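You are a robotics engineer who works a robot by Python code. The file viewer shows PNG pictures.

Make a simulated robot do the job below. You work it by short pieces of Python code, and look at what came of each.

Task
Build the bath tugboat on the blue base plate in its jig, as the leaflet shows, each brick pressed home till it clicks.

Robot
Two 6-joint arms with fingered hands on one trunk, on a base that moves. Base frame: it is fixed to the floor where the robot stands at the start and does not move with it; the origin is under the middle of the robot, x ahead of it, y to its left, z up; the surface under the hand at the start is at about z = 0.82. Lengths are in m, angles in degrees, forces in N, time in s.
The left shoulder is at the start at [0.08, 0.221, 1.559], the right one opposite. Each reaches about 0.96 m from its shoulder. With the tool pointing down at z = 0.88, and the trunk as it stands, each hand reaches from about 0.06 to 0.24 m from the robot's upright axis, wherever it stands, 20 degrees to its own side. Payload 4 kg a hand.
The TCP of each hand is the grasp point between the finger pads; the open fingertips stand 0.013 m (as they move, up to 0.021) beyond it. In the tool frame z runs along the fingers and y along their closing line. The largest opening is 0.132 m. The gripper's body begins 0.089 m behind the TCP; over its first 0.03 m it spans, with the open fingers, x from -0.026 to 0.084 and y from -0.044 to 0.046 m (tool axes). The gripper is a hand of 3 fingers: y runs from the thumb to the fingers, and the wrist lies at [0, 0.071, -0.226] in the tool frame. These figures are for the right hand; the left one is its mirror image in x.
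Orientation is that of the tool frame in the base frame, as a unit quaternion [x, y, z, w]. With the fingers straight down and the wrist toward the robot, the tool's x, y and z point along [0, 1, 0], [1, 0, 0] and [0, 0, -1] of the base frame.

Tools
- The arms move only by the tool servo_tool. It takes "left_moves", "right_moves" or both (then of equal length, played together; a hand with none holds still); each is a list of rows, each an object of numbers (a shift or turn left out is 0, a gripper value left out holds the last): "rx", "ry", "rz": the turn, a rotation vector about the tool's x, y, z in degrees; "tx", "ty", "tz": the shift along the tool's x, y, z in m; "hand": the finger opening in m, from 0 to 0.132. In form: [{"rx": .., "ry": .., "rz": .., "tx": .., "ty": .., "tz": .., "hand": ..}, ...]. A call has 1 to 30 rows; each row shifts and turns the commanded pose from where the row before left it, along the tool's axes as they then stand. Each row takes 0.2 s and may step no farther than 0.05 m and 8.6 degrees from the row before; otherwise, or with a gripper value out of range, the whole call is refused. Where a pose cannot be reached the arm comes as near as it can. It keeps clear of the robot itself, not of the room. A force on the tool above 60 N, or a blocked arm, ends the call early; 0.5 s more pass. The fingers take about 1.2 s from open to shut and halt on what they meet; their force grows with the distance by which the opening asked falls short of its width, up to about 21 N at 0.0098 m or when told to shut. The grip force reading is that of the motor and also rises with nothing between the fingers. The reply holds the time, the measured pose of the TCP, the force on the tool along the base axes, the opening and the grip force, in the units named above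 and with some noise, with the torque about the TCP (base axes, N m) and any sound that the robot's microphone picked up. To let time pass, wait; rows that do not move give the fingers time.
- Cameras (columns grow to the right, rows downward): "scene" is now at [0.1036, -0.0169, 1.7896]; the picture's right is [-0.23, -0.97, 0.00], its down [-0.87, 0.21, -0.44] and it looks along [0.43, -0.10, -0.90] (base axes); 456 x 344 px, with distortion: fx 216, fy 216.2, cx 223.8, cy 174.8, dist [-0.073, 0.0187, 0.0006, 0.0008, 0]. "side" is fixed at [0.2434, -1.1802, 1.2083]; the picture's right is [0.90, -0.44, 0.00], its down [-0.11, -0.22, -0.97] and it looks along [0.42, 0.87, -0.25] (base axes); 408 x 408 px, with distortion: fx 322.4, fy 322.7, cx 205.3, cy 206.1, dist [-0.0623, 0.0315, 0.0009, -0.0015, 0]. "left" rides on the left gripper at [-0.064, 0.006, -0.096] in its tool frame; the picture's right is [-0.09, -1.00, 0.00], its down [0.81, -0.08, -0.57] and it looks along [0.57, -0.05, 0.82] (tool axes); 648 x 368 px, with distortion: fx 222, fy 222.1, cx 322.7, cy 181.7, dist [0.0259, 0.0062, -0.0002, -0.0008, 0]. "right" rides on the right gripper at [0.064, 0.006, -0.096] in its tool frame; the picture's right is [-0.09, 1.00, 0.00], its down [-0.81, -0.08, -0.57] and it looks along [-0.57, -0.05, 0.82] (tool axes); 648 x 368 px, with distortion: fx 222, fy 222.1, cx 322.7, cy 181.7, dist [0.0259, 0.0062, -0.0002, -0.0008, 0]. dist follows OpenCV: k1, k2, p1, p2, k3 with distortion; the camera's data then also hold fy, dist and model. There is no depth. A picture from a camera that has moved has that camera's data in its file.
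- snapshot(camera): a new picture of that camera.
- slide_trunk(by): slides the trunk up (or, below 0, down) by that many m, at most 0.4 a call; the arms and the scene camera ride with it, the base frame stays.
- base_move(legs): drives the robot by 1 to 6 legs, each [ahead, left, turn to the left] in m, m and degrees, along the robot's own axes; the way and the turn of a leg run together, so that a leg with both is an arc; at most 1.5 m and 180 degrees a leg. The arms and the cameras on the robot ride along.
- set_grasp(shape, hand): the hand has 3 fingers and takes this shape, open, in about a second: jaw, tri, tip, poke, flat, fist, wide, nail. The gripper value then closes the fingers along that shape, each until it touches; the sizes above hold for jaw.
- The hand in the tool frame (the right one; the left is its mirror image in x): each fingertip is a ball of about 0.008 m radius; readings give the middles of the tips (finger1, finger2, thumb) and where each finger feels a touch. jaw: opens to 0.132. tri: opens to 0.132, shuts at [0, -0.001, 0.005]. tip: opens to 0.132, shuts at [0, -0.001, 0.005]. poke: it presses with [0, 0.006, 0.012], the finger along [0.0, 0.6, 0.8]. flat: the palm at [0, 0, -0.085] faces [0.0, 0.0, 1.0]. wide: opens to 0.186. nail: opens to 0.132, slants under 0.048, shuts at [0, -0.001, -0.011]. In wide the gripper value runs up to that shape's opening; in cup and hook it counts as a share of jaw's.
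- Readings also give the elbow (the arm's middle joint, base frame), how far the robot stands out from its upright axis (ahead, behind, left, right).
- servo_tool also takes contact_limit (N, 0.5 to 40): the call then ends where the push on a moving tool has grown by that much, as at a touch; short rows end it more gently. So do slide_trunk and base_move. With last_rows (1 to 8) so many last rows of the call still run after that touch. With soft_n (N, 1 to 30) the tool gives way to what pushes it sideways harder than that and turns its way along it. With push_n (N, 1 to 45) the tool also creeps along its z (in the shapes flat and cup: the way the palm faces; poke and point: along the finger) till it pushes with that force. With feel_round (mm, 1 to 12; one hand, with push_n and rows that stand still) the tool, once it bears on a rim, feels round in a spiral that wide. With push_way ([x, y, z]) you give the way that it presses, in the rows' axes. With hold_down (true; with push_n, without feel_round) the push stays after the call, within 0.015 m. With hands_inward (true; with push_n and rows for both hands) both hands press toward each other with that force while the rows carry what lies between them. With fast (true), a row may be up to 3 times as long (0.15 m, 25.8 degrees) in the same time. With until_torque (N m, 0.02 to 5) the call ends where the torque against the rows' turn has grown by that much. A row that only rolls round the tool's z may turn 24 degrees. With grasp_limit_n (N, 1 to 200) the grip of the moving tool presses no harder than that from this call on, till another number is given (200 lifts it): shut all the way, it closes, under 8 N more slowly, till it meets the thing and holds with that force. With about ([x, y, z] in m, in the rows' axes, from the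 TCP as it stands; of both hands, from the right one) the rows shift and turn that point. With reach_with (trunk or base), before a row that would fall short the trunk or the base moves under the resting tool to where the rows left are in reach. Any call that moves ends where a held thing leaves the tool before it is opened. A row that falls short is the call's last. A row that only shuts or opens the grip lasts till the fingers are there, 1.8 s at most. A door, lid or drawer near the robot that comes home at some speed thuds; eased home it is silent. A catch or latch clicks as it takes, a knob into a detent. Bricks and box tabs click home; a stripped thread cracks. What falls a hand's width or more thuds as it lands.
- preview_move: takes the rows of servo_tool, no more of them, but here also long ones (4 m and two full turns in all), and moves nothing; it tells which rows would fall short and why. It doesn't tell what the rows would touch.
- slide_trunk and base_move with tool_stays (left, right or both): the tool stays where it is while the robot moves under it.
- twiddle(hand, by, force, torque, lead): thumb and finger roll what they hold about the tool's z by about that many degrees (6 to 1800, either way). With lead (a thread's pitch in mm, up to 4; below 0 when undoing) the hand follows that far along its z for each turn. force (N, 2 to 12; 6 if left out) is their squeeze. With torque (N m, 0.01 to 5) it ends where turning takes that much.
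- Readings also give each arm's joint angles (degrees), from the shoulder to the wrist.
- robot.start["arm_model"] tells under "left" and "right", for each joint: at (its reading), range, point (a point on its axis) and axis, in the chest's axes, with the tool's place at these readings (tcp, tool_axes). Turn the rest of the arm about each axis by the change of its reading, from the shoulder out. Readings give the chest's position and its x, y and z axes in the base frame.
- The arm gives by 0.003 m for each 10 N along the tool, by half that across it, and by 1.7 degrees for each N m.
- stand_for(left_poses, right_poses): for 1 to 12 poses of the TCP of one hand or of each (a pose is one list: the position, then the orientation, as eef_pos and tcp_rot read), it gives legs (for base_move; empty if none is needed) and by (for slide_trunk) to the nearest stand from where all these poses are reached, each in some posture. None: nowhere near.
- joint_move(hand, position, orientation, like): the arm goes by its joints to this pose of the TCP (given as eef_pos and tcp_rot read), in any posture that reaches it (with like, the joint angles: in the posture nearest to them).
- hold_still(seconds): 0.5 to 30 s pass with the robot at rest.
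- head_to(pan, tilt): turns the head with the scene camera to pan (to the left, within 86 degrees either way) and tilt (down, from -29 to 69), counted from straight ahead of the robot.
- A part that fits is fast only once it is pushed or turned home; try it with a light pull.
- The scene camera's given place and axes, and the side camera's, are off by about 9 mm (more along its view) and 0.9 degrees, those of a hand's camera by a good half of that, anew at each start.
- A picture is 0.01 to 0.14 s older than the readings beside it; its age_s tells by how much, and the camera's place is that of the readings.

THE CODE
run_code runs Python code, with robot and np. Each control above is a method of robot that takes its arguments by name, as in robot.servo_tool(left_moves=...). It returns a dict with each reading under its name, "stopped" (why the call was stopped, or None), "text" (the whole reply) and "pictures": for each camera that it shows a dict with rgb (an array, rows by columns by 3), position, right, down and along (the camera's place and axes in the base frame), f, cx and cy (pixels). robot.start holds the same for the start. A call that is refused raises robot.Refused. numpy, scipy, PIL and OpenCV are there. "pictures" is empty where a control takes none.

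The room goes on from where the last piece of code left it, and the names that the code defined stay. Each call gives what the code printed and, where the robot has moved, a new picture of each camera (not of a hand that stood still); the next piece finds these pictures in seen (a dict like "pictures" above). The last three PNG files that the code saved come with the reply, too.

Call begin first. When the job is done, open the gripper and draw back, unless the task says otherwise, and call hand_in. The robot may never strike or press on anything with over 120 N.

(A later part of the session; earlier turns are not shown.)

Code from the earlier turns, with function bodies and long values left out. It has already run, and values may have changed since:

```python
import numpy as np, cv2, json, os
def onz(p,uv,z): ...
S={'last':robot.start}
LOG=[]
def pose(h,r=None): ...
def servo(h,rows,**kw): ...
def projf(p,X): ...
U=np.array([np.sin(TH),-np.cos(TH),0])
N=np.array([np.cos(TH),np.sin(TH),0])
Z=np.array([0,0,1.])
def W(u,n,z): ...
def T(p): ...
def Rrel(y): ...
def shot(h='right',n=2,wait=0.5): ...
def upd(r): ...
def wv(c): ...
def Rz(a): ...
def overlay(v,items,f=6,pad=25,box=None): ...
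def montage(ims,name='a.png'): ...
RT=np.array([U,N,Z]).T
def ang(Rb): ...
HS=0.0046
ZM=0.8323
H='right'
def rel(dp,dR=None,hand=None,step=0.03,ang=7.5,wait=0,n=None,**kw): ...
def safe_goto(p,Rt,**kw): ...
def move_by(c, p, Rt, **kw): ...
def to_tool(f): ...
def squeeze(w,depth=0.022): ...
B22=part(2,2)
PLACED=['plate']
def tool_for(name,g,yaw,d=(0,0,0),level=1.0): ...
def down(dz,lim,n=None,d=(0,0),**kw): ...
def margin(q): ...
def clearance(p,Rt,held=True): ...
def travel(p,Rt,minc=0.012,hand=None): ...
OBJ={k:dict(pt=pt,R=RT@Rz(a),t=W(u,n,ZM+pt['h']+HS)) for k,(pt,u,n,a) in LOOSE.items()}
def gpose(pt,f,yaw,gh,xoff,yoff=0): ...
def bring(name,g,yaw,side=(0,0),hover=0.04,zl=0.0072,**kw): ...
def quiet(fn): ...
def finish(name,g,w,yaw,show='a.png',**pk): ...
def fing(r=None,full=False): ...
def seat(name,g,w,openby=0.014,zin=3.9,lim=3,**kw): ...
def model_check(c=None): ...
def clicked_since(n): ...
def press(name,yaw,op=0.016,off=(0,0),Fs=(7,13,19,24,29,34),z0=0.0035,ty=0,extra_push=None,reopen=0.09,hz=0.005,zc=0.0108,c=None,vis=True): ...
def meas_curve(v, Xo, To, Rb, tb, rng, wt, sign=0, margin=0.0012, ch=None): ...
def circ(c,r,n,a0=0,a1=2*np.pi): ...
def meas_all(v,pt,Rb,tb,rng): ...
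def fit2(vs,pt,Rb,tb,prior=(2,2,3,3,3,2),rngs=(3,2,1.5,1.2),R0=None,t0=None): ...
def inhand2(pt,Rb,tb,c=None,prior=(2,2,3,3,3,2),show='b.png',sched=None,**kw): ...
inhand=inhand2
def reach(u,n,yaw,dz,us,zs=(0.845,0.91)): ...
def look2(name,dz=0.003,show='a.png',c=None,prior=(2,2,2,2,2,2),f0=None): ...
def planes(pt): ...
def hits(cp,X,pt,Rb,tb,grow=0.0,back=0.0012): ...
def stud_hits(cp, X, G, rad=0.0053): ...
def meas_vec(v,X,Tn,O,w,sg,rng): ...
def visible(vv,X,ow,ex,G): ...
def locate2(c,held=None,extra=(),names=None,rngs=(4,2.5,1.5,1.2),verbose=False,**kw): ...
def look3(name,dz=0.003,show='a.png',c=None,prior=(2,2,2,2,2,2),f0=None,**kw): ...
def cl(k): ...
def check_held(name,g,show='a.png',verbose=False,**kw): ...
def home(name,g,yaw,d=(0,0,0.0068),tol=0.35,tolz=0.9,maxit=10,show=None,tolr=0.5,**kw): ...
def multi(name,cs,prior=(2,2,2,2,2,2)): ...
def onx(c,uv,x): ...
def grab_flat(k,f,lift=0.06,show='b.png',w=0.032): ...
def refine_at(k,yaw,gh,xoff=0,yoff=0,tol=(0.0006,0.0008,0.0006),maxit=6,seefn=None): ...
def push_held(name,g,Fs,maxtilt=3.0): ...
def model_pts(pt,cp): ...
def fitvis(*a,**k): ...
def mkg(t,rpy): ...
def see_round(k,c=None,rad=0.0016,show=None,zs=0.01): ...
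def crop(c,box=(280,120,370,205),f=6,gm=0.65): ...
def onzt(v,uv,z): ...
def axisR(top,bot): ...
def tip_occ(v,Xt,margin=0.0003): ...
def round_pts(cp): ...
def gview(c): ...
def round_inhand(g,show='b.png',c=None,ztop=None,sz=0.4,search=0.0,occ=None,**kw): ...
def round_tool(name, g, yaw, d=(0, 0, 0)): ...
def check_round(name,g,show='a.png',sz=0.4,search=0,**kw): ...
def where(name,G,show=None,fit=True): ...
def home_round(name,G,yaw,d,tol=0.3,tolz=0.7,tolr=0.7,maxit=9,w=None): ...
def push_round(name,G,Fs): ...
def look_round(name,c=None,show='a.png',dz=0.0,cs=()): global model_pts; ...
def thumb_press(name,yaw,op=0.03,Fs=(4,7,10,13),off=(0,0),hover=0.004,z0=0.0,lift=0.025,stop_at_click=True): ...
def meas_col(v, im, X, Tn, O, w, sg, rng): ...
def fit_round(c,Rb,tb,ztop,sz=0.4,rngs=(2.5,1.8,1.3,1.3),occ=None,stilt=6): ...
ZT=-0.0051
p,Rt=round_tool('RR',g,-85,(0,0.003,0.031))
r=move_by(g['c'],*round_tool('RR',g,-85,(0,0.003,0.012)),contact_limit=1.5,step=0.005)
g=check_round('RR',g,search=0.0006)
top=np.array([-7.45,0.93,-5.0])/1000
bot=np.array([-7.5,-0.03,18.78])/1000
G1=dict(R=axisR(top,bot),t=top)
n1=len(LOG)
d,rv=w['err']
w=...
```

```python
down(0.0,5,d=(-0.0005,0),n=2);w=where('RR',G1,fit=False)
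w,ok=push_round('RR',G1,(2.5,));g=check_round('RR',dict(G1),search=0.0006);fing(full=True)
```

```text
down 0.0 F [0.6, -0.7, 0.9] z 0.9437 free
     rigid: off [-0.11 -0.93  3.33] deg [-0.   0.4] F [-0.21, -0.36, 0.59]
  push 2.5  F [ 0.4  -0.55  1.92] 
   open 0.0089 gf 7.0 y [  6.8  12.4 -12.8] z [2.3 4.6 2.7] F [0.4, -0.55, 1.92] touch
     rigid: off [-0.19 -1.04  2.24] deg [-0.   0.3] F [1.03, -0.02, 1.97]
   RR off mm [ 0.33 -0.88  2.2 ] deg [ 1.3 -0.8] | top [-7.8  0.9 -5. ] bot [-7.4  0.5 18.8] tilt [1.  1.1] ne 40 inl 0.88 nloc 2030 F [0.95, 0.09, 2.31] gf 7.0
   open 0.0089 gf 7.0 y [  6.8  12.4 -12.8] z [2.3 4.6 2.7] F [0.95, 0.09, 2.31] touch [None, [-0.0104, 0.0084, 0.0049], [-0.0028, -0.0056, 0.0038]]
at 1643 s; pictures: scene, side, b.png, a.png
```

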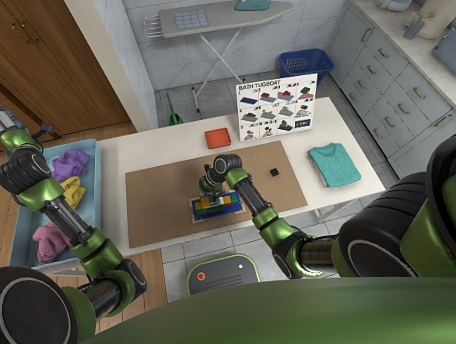

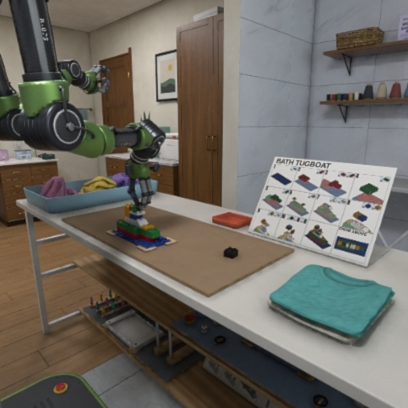

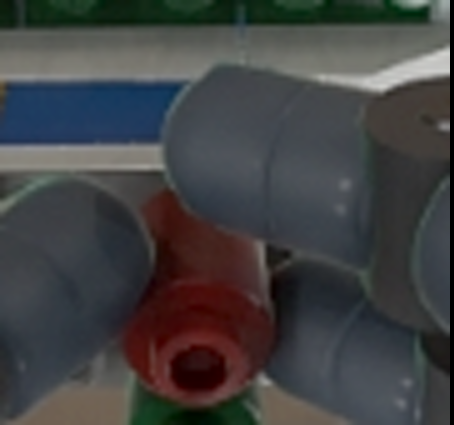

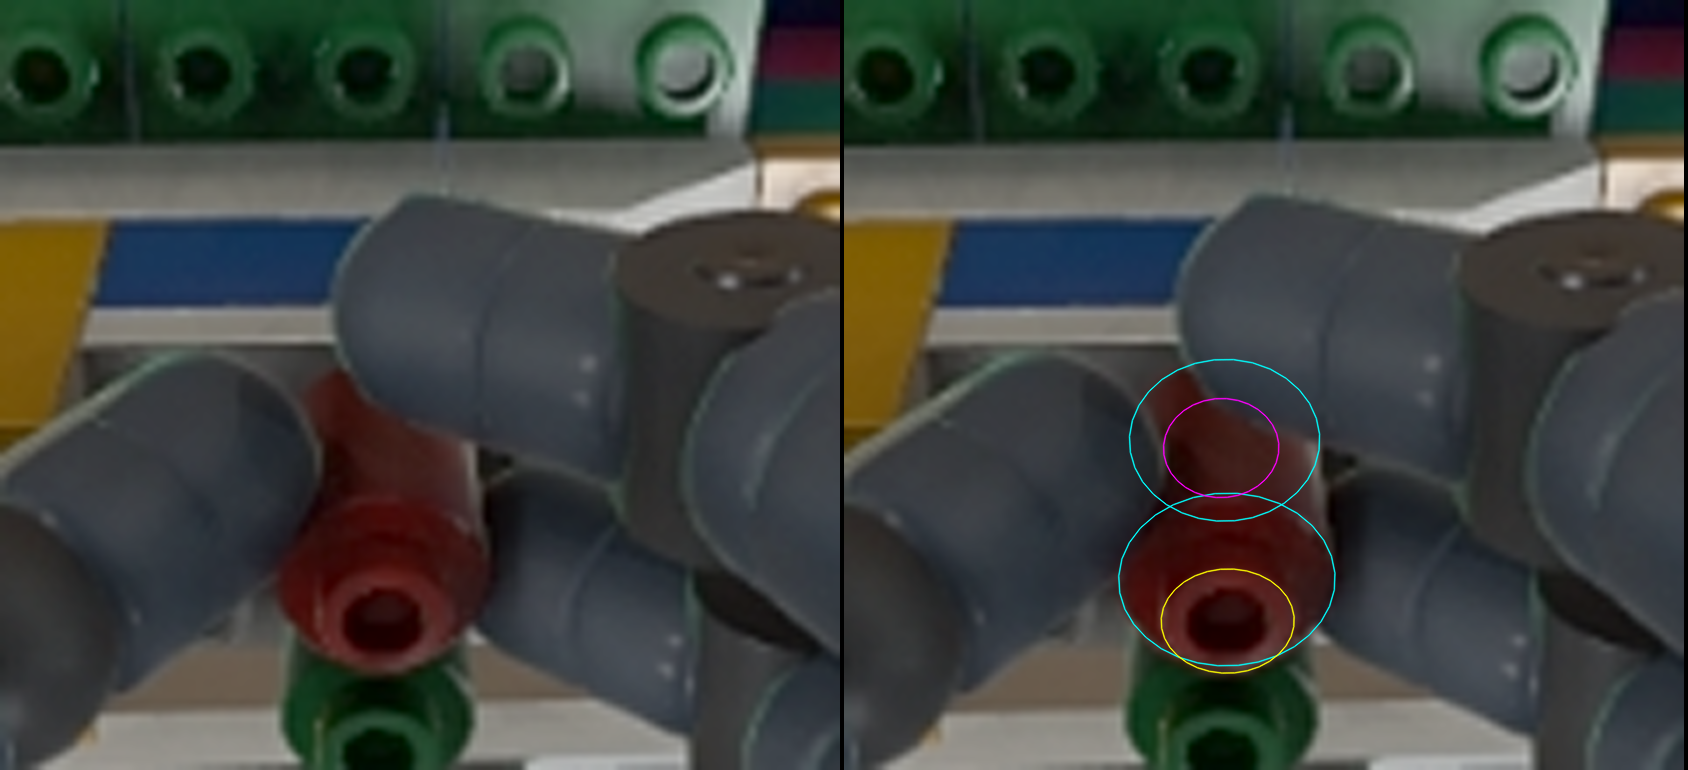

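```python
down(0.0,5,d=(0.0,0.0006),n=2);w=where('RR',G1,fit=False)
w,ok=push_round('RR',G1,(4,));g=check_round('RR',dict(G1),search=0.0006,show=None);fing(full=True)
if not ok and w['err'][0][2]>0.3:
    w,ok=push_round('RR',G1,(5,));g=check_round('RR',dict(G1),search=0.0006);fing(full=True)
print([(r['time'],r['heard']) for r in LOG[n1:] if 'heard' in r])
```

```text
down 0.0 F [-0.6, -1.2, 3.0] z 0.9428 free
     rigid: off [-0.35 -0.45  2.11] deg [-0.   0.3] F [-0.08, -1.38, 1.42]
  push 4  F [-0.47 -1.49  3.07] 
   open 0.0084 gf 6.2 y [  6.3  12.4 -12. ] z [4.3 4.6 4.3] F [-0.47, -1.49, 3.07] touch
     rigid: off [-0.36  0.13  1.48] deg [-0.1  0.3] F [-0.2, -2.25, 3.84]
   RR off mm [-0.71 -1.5   1.38] deg [-3.5  0.3] | top [-7.6  0.5 -4.9] bot [-9.1 -0.5 18.9] tilt [ 2.6 -3.5] ne 45 inl 0.82 nloc 1956 F [0.02, -2.27, 3.53] gf 6.6
   open 0.0084 gf 6.6 y [  6.3  12.4 -12. ] z [4.3 4.6 4.3] F [0.02, -2.27, 3.53] touch [None, [-0.0098, 0.0085, 0.0049], [-0.0026, -0.0063, 0.0029]]
  push 5  F [-0.22 -0.59  4.08] 
   open 0.0085 gf 6.9 y [  6.3  12.4 -12.1] z [4.3 4.6 3.4] F [-0.22, -0.59, 4.08] touch
     rigid: off [-0.01  0.08  0.23] deg [-0.   0.4] F [-0.57, -0.44, 5.95]
   RR off mm [-0.81 -1.68  0.12] deg [-3.4  1.8] | top [-7.8  0.7 -4.8] bot [-9.2 -1.  18.9] tilt [ 4.  -3.4] ne 45 inl 0.93 nloc 2024 F [-0.46, -0.64, 5.75] gf 6.7
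   open 0.0085 gf 6.7 y [  6.3  12.4 -12.1] z [4.3 4.6 3.4] F [-0.46, -0.64, 5.75] touch [None, [-0.0098, 0.0075, 0.0048], [-0.004, -0.0086, 0.0061]]
[]
at 1649 s; pictures: scene, side, b.png, a.png
```

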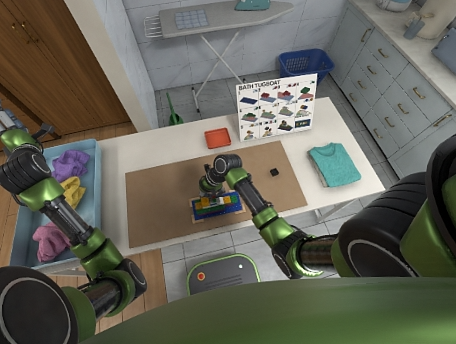

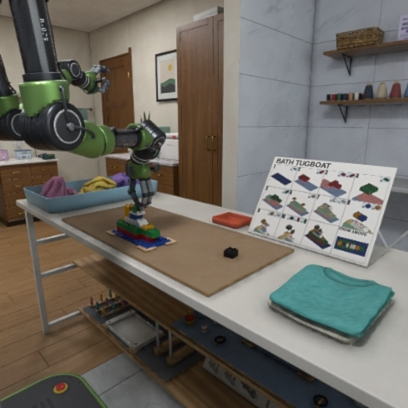

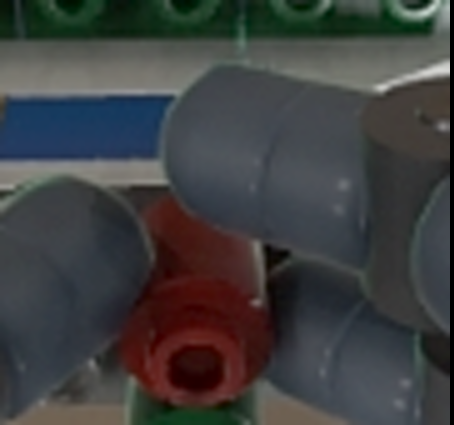

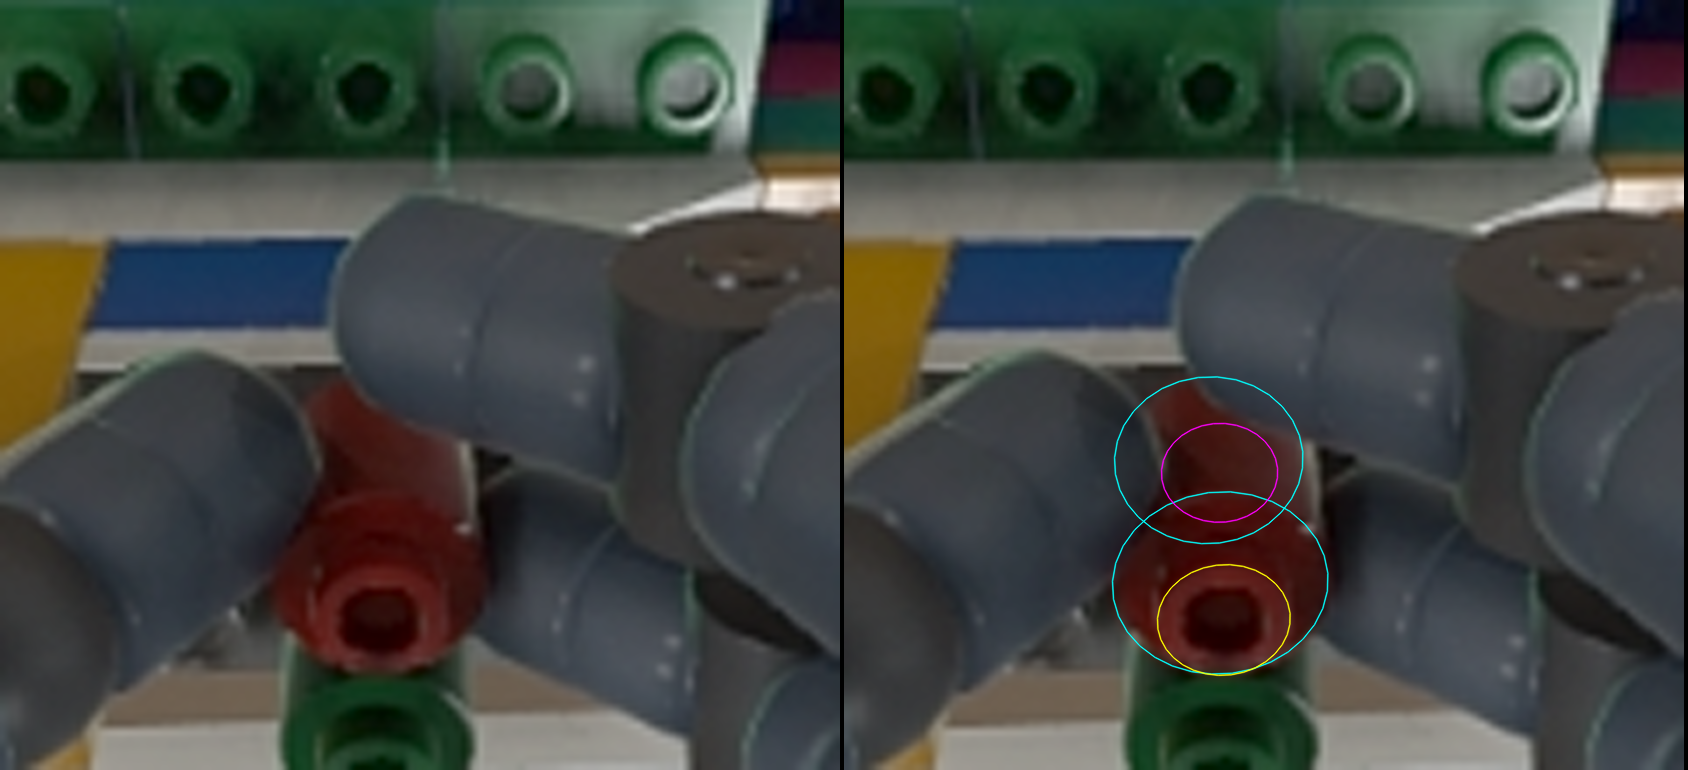

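```python
for i in range(3):
    Fz=S['last'].get('right_mean force',S['last']['right_force'])[2]
    if Fz<1.5: break
    r=servo(H,[{'tz':-0.0004}]*2+[{}]*4);fing(full=True)
g=check_round('RR',dict(G1),search=0.0006,show=None)
servo(H,[{'hand':0.0155,'ty':0.0006},{'ty':0.0006},{},{},{}],grasp_limit_n=200);fing(full=True)
g=check_round('RR',g,search=0.0006,sz=2);fing(full=True)
```

```text
open 0.0083 gf 6.2 y [  6.3  12.4 -11.7] z [4.3 4.6 4.3] F [0.19, -0.8, 2.43] touch [None, [-0.0096, 0.0068, 0.0054], [-0.0041, -0.0083, 0.0063]]
   open 0.0083 gf 6.2 y [  6.3  12.4 -11.7] z [4.3 4.6 4.3] F [0.45, -0.18, 2.83] touch [None, [-0.0097, 0.0072, 0.0052], [-0.004, -0.0078, 0.0056]]
   open 0.0085 gf 6.2 y [  7.8  12.4 -11.7] z [3.9 4.6 4.3] F [0.14, -1.1, 0.08] touch [None, [-0.0102, 0.0079, 0.0051], [-0.0035, -0.0072, 0.0036]]
   RR off mm [-0.67 -0.11  1.02] deg [-0.9 -0. ] | top [-7.2  0.4 -5. ] bot [-7.6 -0.5 18.8] tilt [ 2. -1.] ne 45 inl 0.96 nloc 1958 F [-0.4, -1.47, -0.15] gf 5.9
   open 0.0152 gf 0.1 y [ 11.1  15.4 -16. ] z [3.6 4.5 3.4] F [0.96, -0.97, 1.57] touch [None, None, [0.0003, -0.0226, 0.006]]
   RR off mm [ 0.97 -0.2   0.89] deg [-0.6 -4.2] | top [-7.4 -1.5 -4.6] bot [-7.9 -0.6 19.2] tilt [-2.2 -1.1] ne 74 inl 0.84 nloc 2001 F [1.72, -1.38, 2.18] gf 0.1
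   open 0.0152 gf 0.1 y [ 11.1  15.4 -16. ] z [3.6 4.5 3.4] F [1.72, -1.38, 2.18] touch [None, None, [0.0002, -0.0234, 0.0057]]
at 1656 s; pictures: scene, right, side, a.png
```

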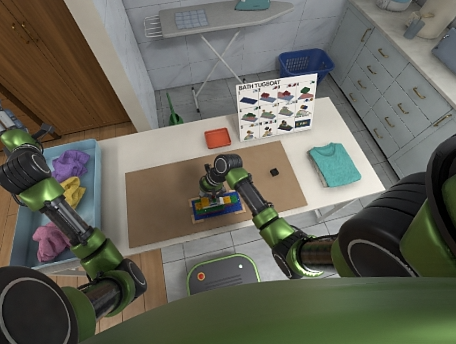

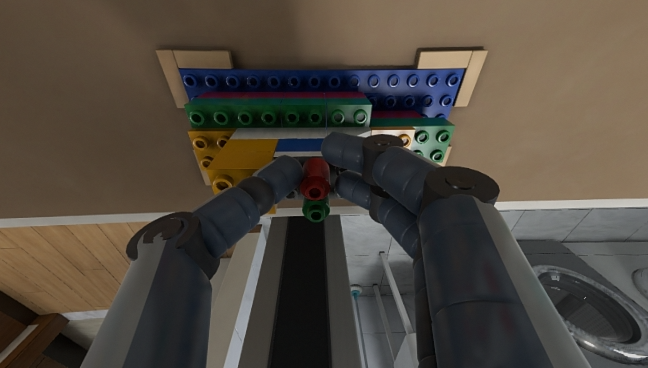

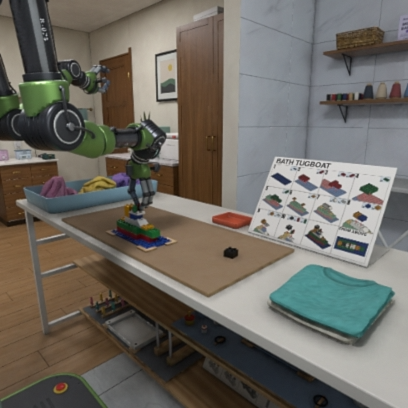

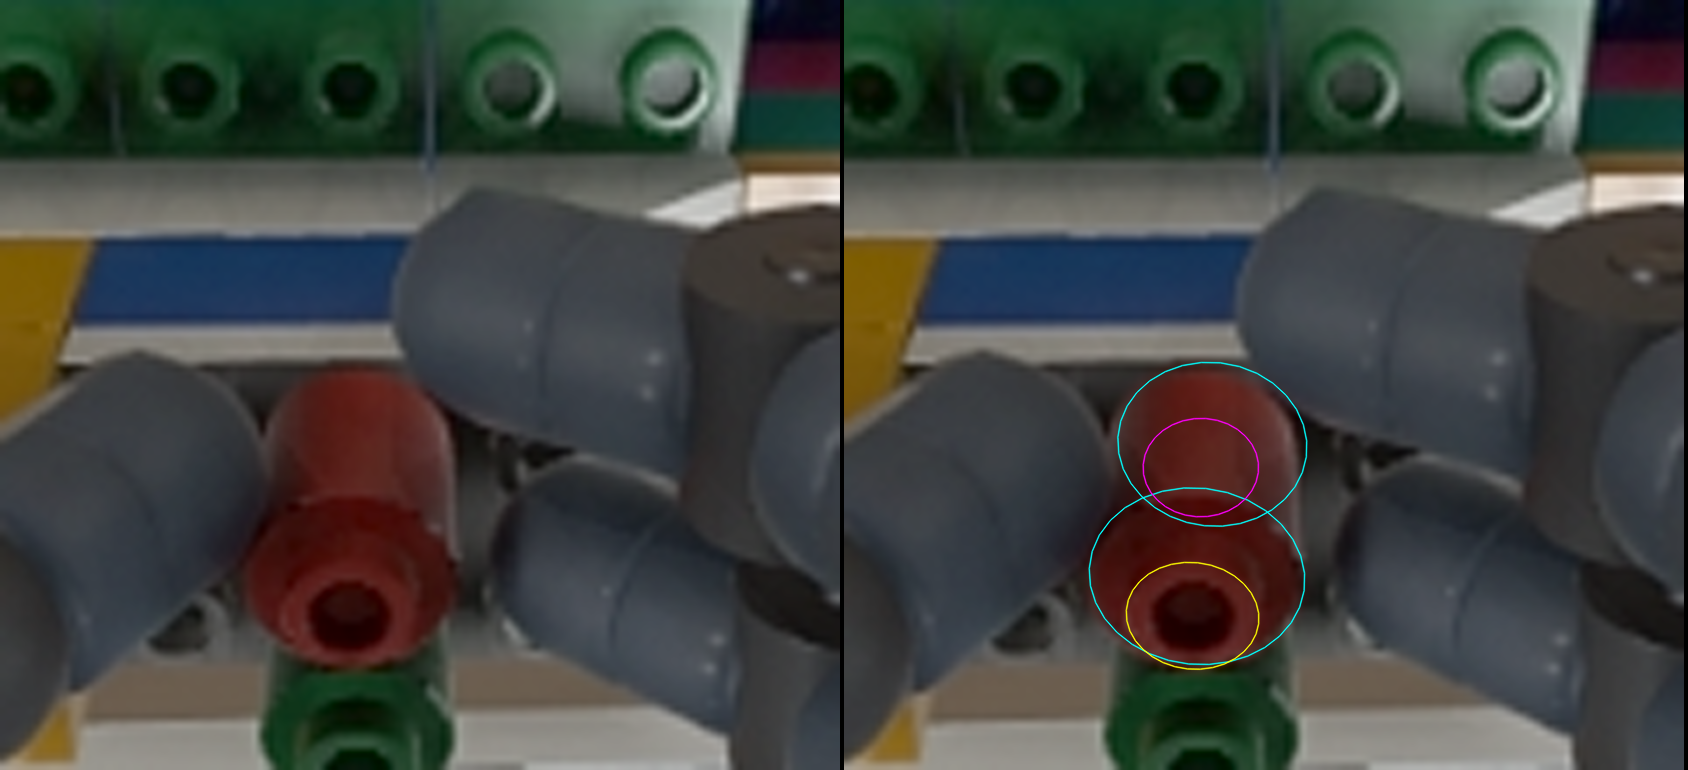

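```python
p,Rt=pose(H);d=Rt.T@(Z*0.004+N*0.0008);rel(d,n=4);fing(full=True)
rel(Rt.T@Z*0.024,step=0.006);servo(H,[{'hand':0.05},{}])
f=look_round('RR',dz=0.001);cA=f['c']
print([(r['time'],r['heard']) for r in LOG[n1:] if 'heard' in r])
```

```text
open 0.015 gf 0.1 y [ 11.1  15.4 -17.8] z [3.6 4.5 4.7] F [0.2, -1.3, 1.0] touch [None, None, [0.0011, -0.025, 0.01]]
   RR foot mm [0.06 0.99 2.16] top [-0.35  0.07  2.14] tilt [ 2.2 -1. ] ne 71 inl 0.82 sd [0.65 0.4  0.01 0.1  0.51 0.83]
[]
at 1660 s; pictures: scene, right, side, a.png
```

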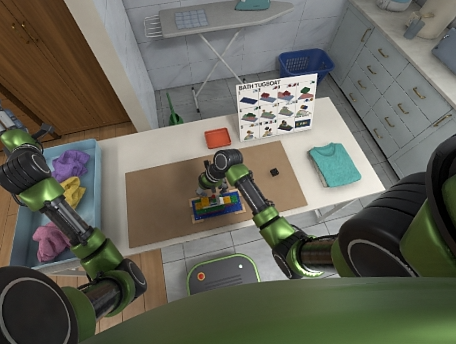

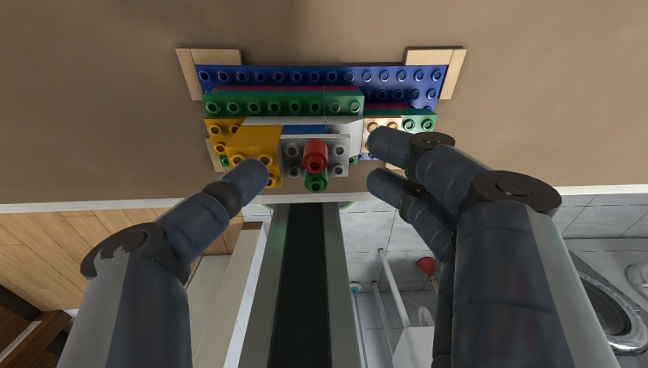

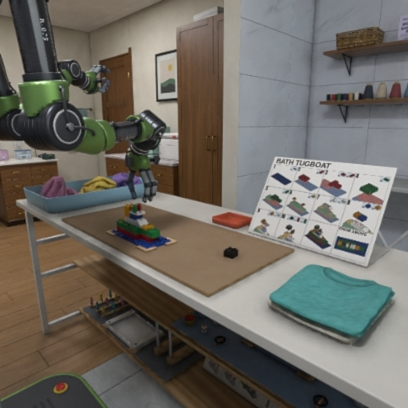

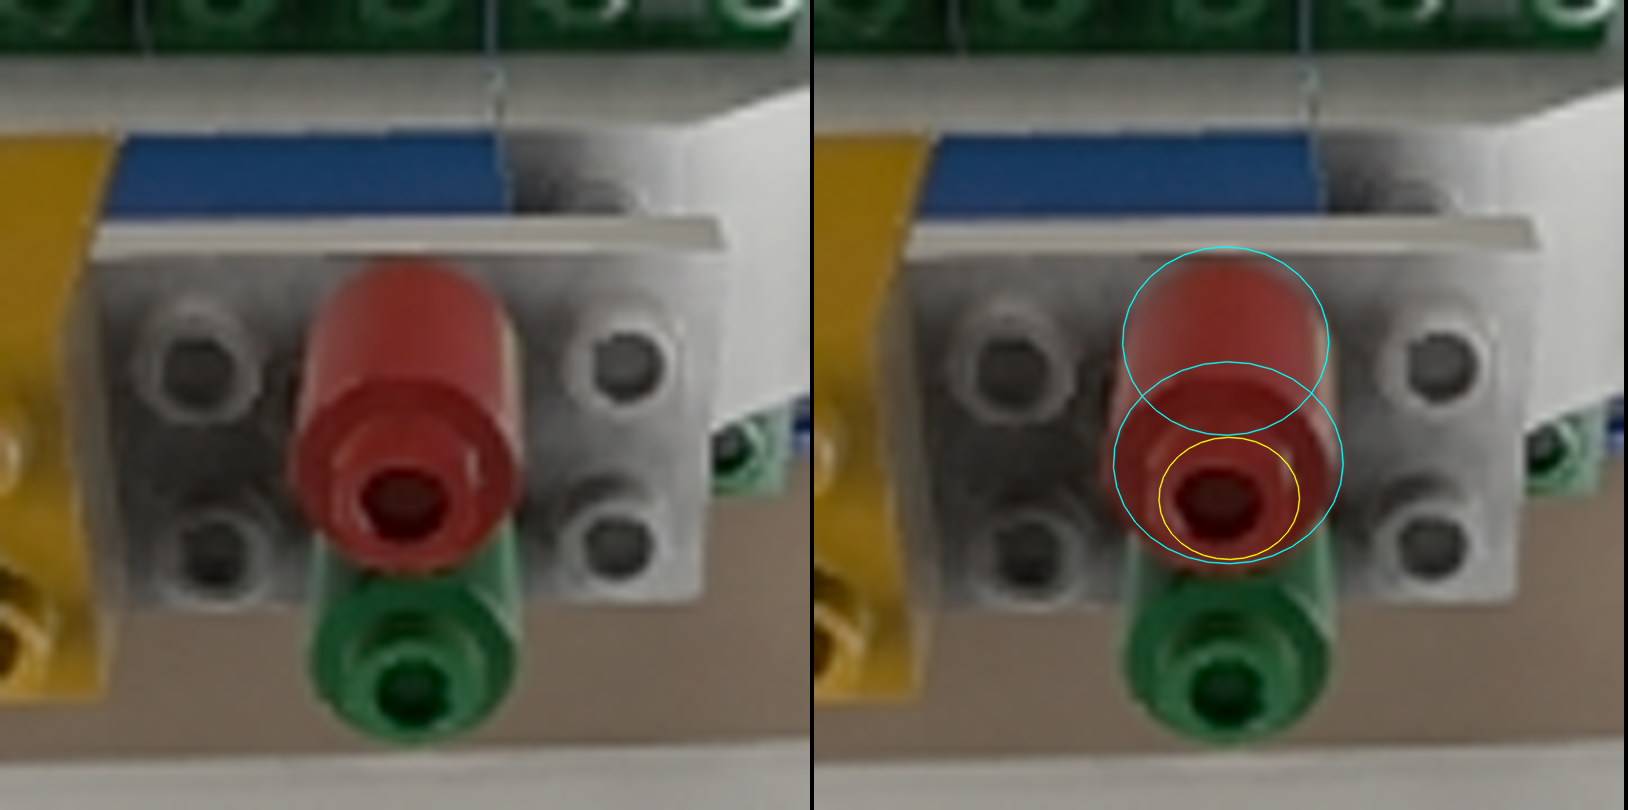

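```python
thumb_press('RR',-90,z0=0.005,off=(0.0012,0),hover=0.0035,Fs=(3.5,5.5,8,11))
f=look_round('RR')
```

```text
at [ 0.3  -0.07  0.24] True
  down 0.0055 F [-1.0, 0.1, 2.0] z 0.9605 free
  push 3.5  F [-0.46  0.04  3.27] thumb off stud [-0.1 -0.1  4.2] [None, None, [-0.0032, -0.0254, 0.0149]] 
   SOUND 1670.0 heard click
  push 5.5 click F [-0.38  0.16  4.09] thumb off stud [ 0.9 -0.6  2.6] [None, None, [-0.001, -0.0253, 0.014]] 
  sounds [(1670.0, 'click')]
   RR foot mm [-0.47 -0.69 -0.89] top [ 0.28 -0.11 -0.91] tilt [-1.4  1.8] ne 75 inl 0.83 sd [0.56 0.44 0.01 0.27 0.49 1.01]
at 1673 s; pictures: scene, right, side, b.png, a.png
```

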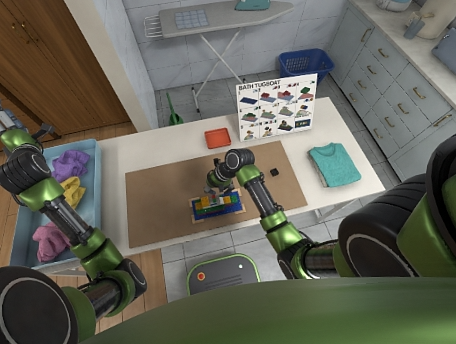

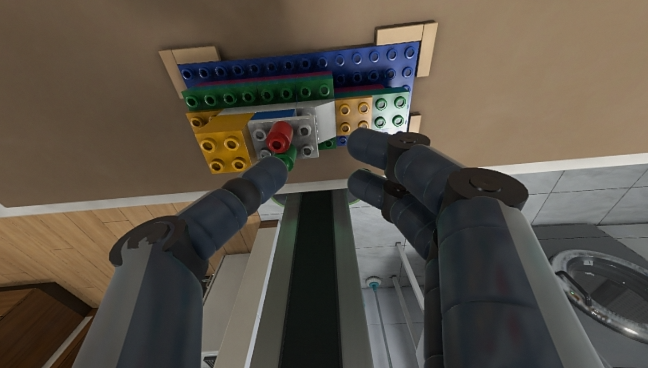

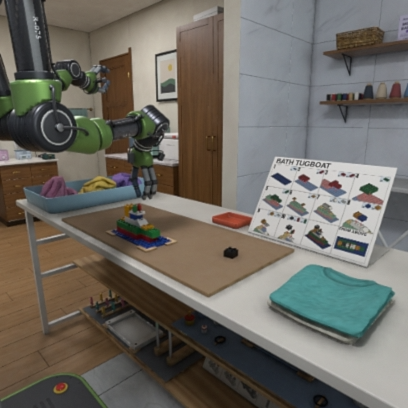

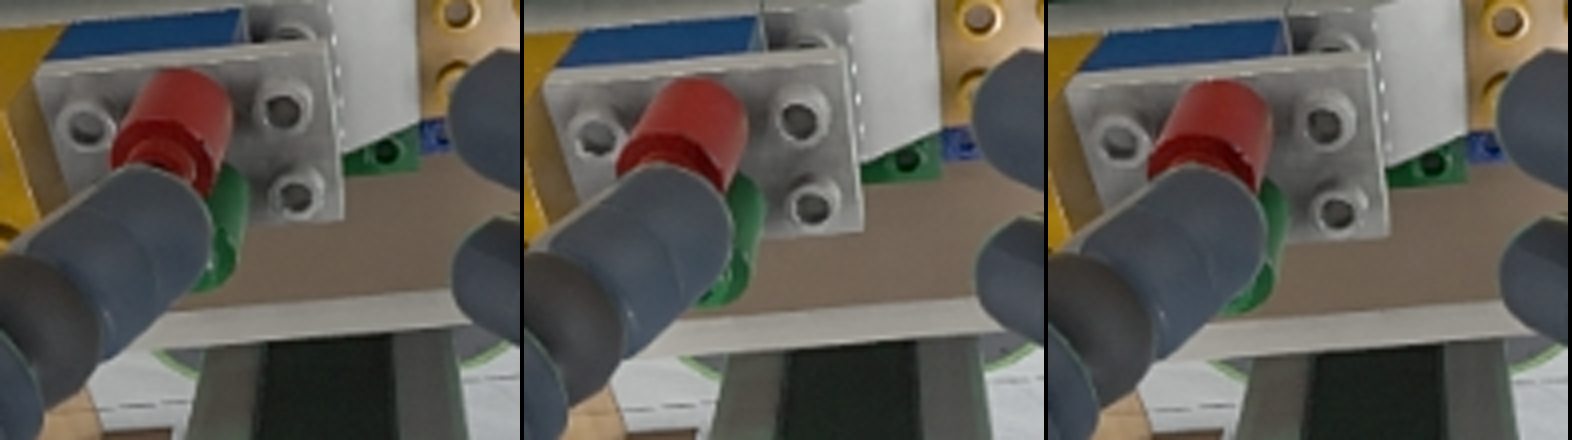

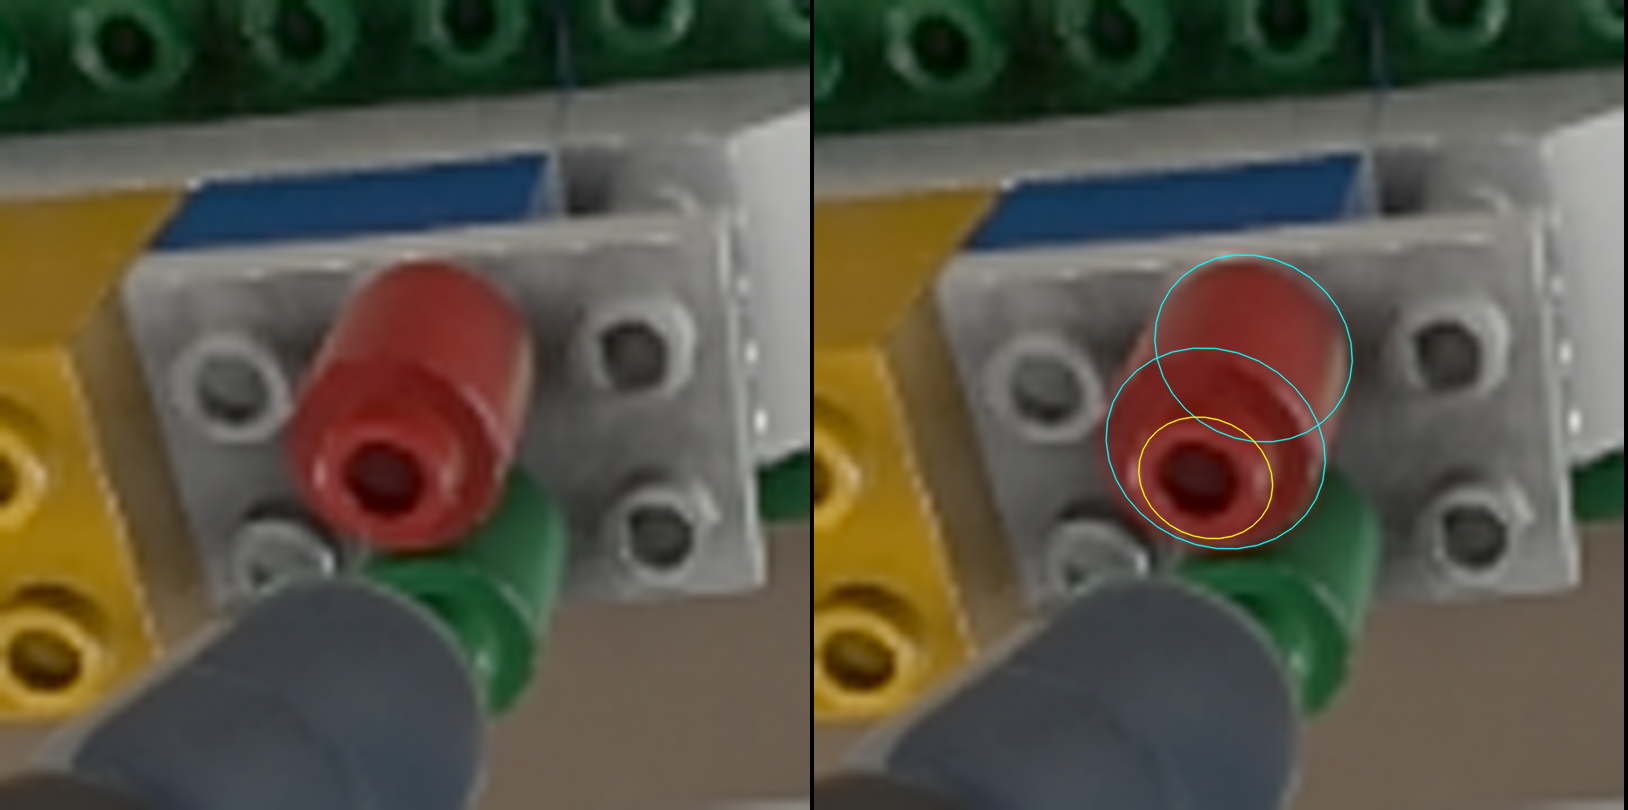

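```python
PLACED.append('RR');cR1=f['c']
rel([0,0,-0.03]);safe_goto(W(0.45,0.50,1.0),Rrel(-100))
travel(W(0.637,0.515,0.925),Rrel(102),hand=0.062)
c=shot(n=3);o=OBJ['bk'];v=wv(c);v2=dict(v,rgb=np.clip((c['rgb']/255.)**0.6*255,0,255).astype(np.uint8))
montage([overlay(v2,[(o['pt'],o['R'],o['t'])],7,35)],'a.png')
```

```text
travel rows 34 clear 0.043 q [10.7, 7.4, 0.0, 79.5, -38.4, -73.3, -105.9] err 0.001
at 1685 s; pictures: scene, right, side, a.png
```

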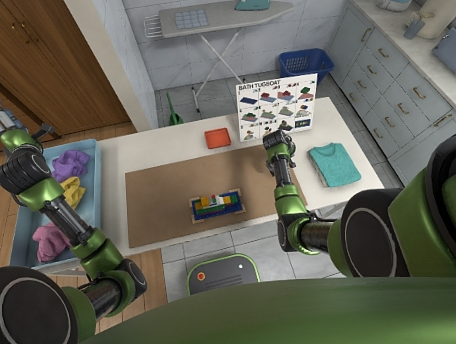

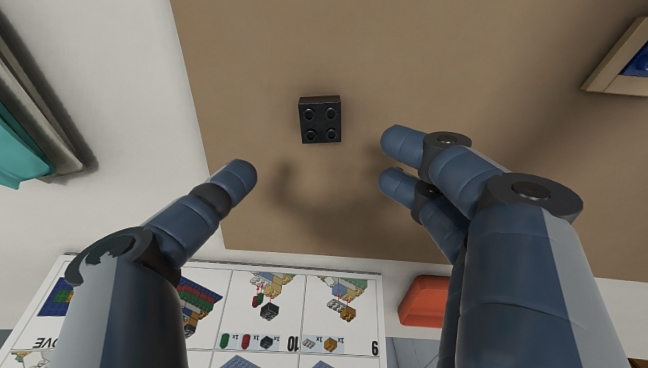

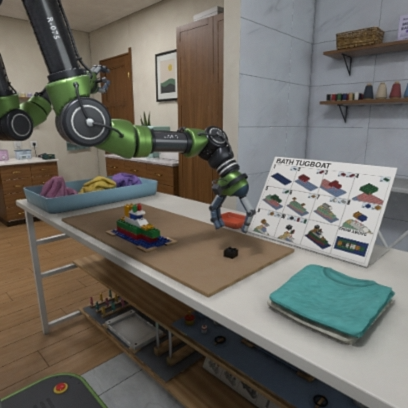

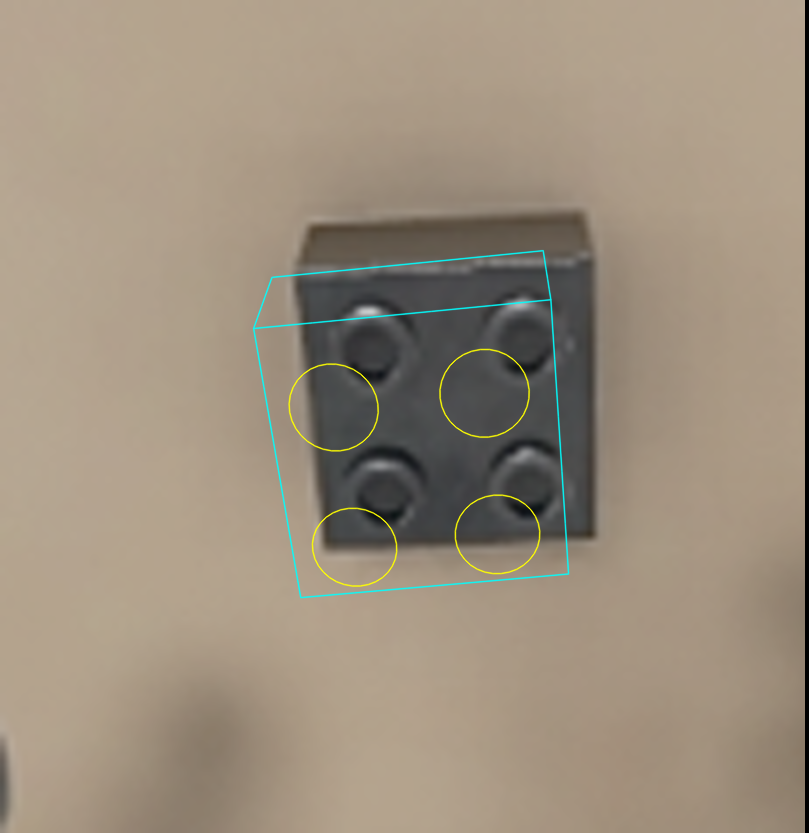

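```python
def see_box(k,c=None,rad=0.001,angs=(0,),show=None):
    o=OBJ[k];c=c or shot();v=wv(c);best=None;t0=o['t'].copy();t0[2]=ZM+o['pt']['h']+HS
    for a,b in ((0,0),(1,1),(1,-1),(-1,1),(-1,-1)):
        for an in angs:
            f=fit2([v],o['pt'],o['R']@Rz(an),t0+(U*a+N*b)*rad,prior=(0.1,0.1,5,3,3,0.6));sc=f['ne']*f['inl']
            if best is None or sc>best[0]: best=(sc,f)
    f=best[1];f['c']=c;o['t']=f['t'].copy();o['R']=RT@Rz(ang(f['R']));print('  see',T(f['t']),'ang',round(ang(f['R']),2),'ne',f['ne'],'inl',round(f['inl'],2))
    if show: montage([overlay(dict(v,rgb=np.clip((c['rgb']/255.)**0.6*255,0,255).astype(np.uint8)),[(o['pt'],f['R'],f['t'])],7,35)],show)
    return f
o['t']=onz(v,projf(v,o['t'])[0]+np.array([33,-55])/7,0.8561)[0]
f=see_box('bk',c=c,angs=(-3.5,0,3.5),show='c.png')
p,Rt=gpose(B22,f,102,0.013,-0.0005);move_by(f['c'],p+Z*0.03,Rt,hand=0.042,wait=1)
f=refine_at('bk',102,0.013,-0.0005,seefn=lambda:see_box('bk',show='a.png'));f['w']=0.032;fing();print(to_tool(f)[1]*1000)
```

```text
see [0.6358 0.5146 0.8552] ang 9.33 ne 191 inl 0.93
  see [0.6364 0.5154 0.8564] ang 9.49 ne 186 inl 0.95
  err mm [-0.89  1.3  31.82] deg [-0.07  0.15 -0.27] F [0.33, 0.17, 0.21]
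  see [0.6358 0.5157 0.8556] ang 9.42 ne 186 inl 0.98
  err mm [0.89 0.06 1.45] deg [-0.12  0.07 -0.21] F [-0.04, -0.05, 0.02]
  see [0.6354 0.5157 0.8559] ang 9.43 ne 185 inl 0.96
  err mm [-0.33  0.36 -0.24] deg [-0.1   0.15 -0.24] F [0.39, -0.01, -0.13]
   open 0.0431 gf 0.0 y [ 28.6  29.2 -30.3] z [5.3 4.7 3.8] F [0.39, -0.01, -0.13] 
[-0.842   0.3525 -6.3381]
at 1690 s; pictures: scene, right, side, c.png, a.png
```

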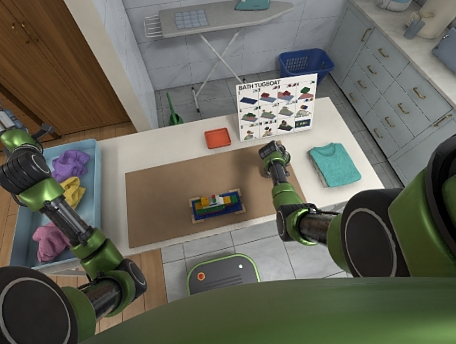

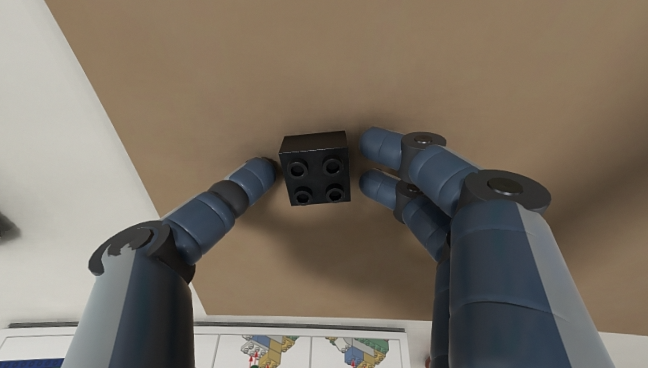

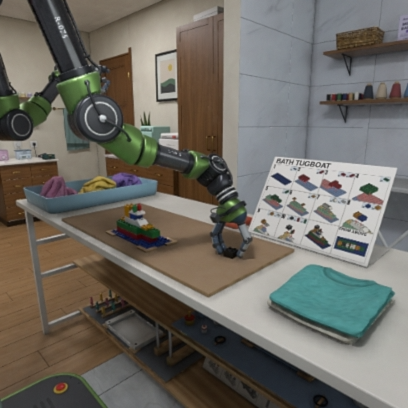

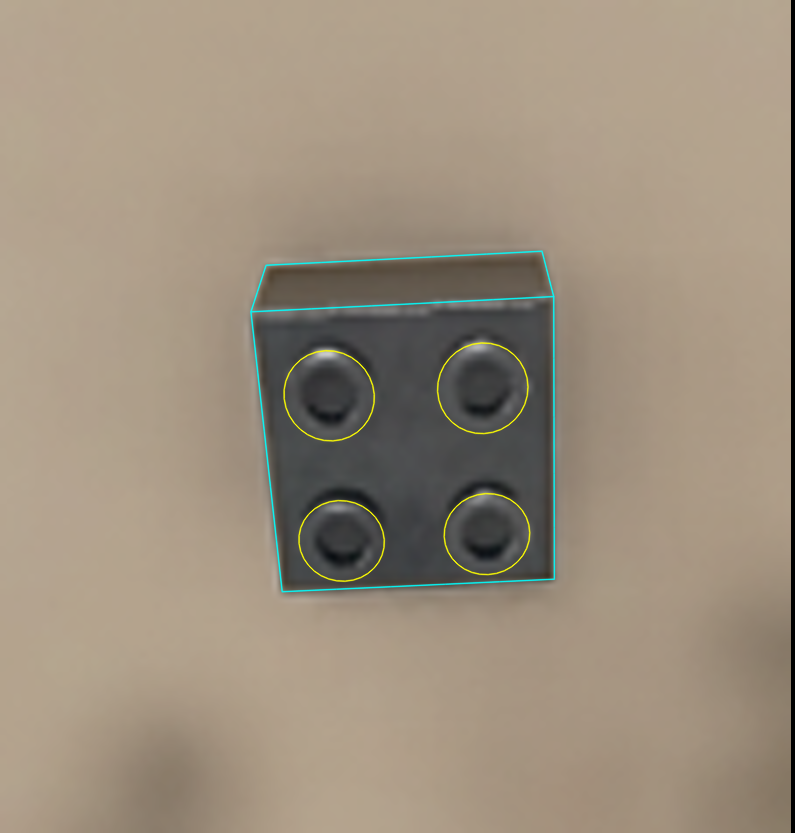

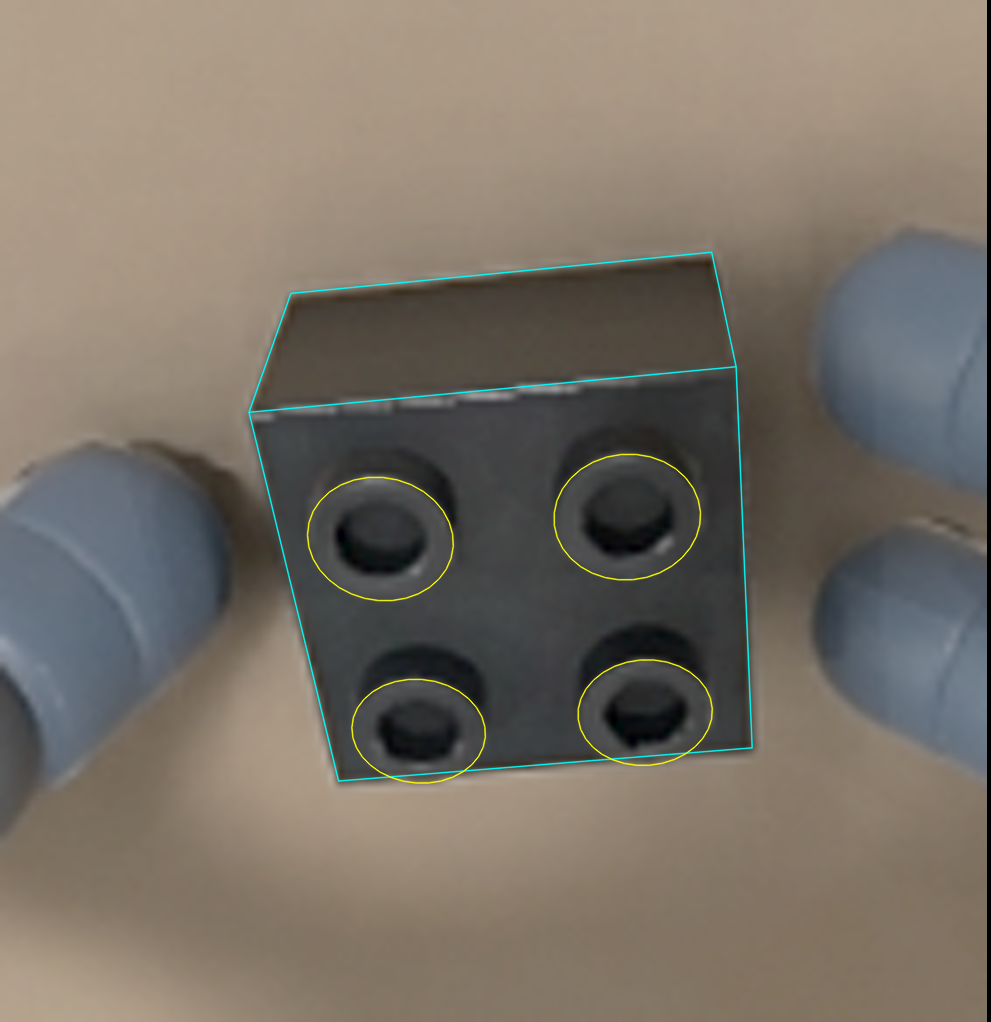

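```python
Rb,tb=to_tool(f);squeeze(0.032);rel([0,0,-0.012],n=3)
g=inhand(B22,Rb,tb+[0,0.001,-0.0004],show=None);g=inhand(B22,g['R'],g['t'],show=None);fing()
assert S['last']['right_grip_force']>15 and abs(g['t'][2]+0.0067)<0.002 and g['inl']>0.7
rel([0,0,-0.14],step=0.02);g=inhand(B22,g['R'],g['t'],show='b.png');OBJ.pop('bk')
p,Rt=tool_for('BK',g,180,(0,0,0.05));print(T(p));travel(p,Rt)
g=check_held('BK',g,verbose=True,show=None)
r=move_by(g['c'],*tool_for('BK',g,180,(0,0,0.012)),contact_limit=3);g=check_held('BK',g,verbose=True);fing()
```

```text
open 0.0301 gf 21.6 y [ 23.3  23.  -20. ] z [5.1 4.3 2.4] F [0.03, 0.04, 0.01] touch
  inhand mm [-0.8   2.23 -7.78] rpy [  2.37  -0.68 -89.85] ne 166 re 0.13 inl 0.98 sd [0.34 0.25 0.22 0.13 0.04 0.18]
  inhand mm [-0.74  2.19 -7.86] rpy [  2.37  -0.74 -89.97] ne 163 re 0.12 inl 0.99 sd [0.34 0.25 0.22 0.13 0.04 0.19]
   open 0.03 gf 21.1 y [ 23.3  23.  -20. ] z [5.1 4.3 2.4] F [0.12, 0.19, 0.0] touch
  inhand mm [-0.78  2.12 -7.82] rpy [  2.42  -0.77 -89.95] ne 164 re 0.15 inl 1.0 sd [0.34 0.25 0.22 0.13 0.04 0.19]
[0.2721 0.4166 1.0004]
  travel rows 14 clear 0.032 q [-38.6, -4.7, 0.0, 106.0, -24.0, -72.3, -139.5] err 0.0024
  locate2 n 1047 of 1081 med 0.24 inl 0.87 shift mm [ 1.01 -0.72 -0.46] rot [-0.05  0.15 -0.05]
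   BK off slot mm [ 1.07 -0.79 48.15] deg [-1.04  0.55 -0.07] | hand [-0.7  1.4 -8.1] [  1.7  -0.6 -89.8] ne 167 inl 0.87 F [-0.04, -0.2, 0.02]
  locate2 n 833 of 870 med 0.22 inl 0.9 shift mm [ 1.4  -0.9  -0.62] rot [-0.1   0.17 -0.08]
   BK off slot mm [ 0.68 -0.87 11.65] deg [-0.23 -0.32 -0.11] | hand [-0.7  1.4 -8.1] [  1.8  -0.6 -89.8] ne 173 inl 0.91 F [0.08, 0.06, -0.13]
   open 0.0292 gf 21.4 y [ 22.   22.2 -21.3] z [5.7 5.2 3.2] F [0.08, 0.06, -0.13] touch
at 1704 s; pictures: scene, right, side, b.png, a.png
```

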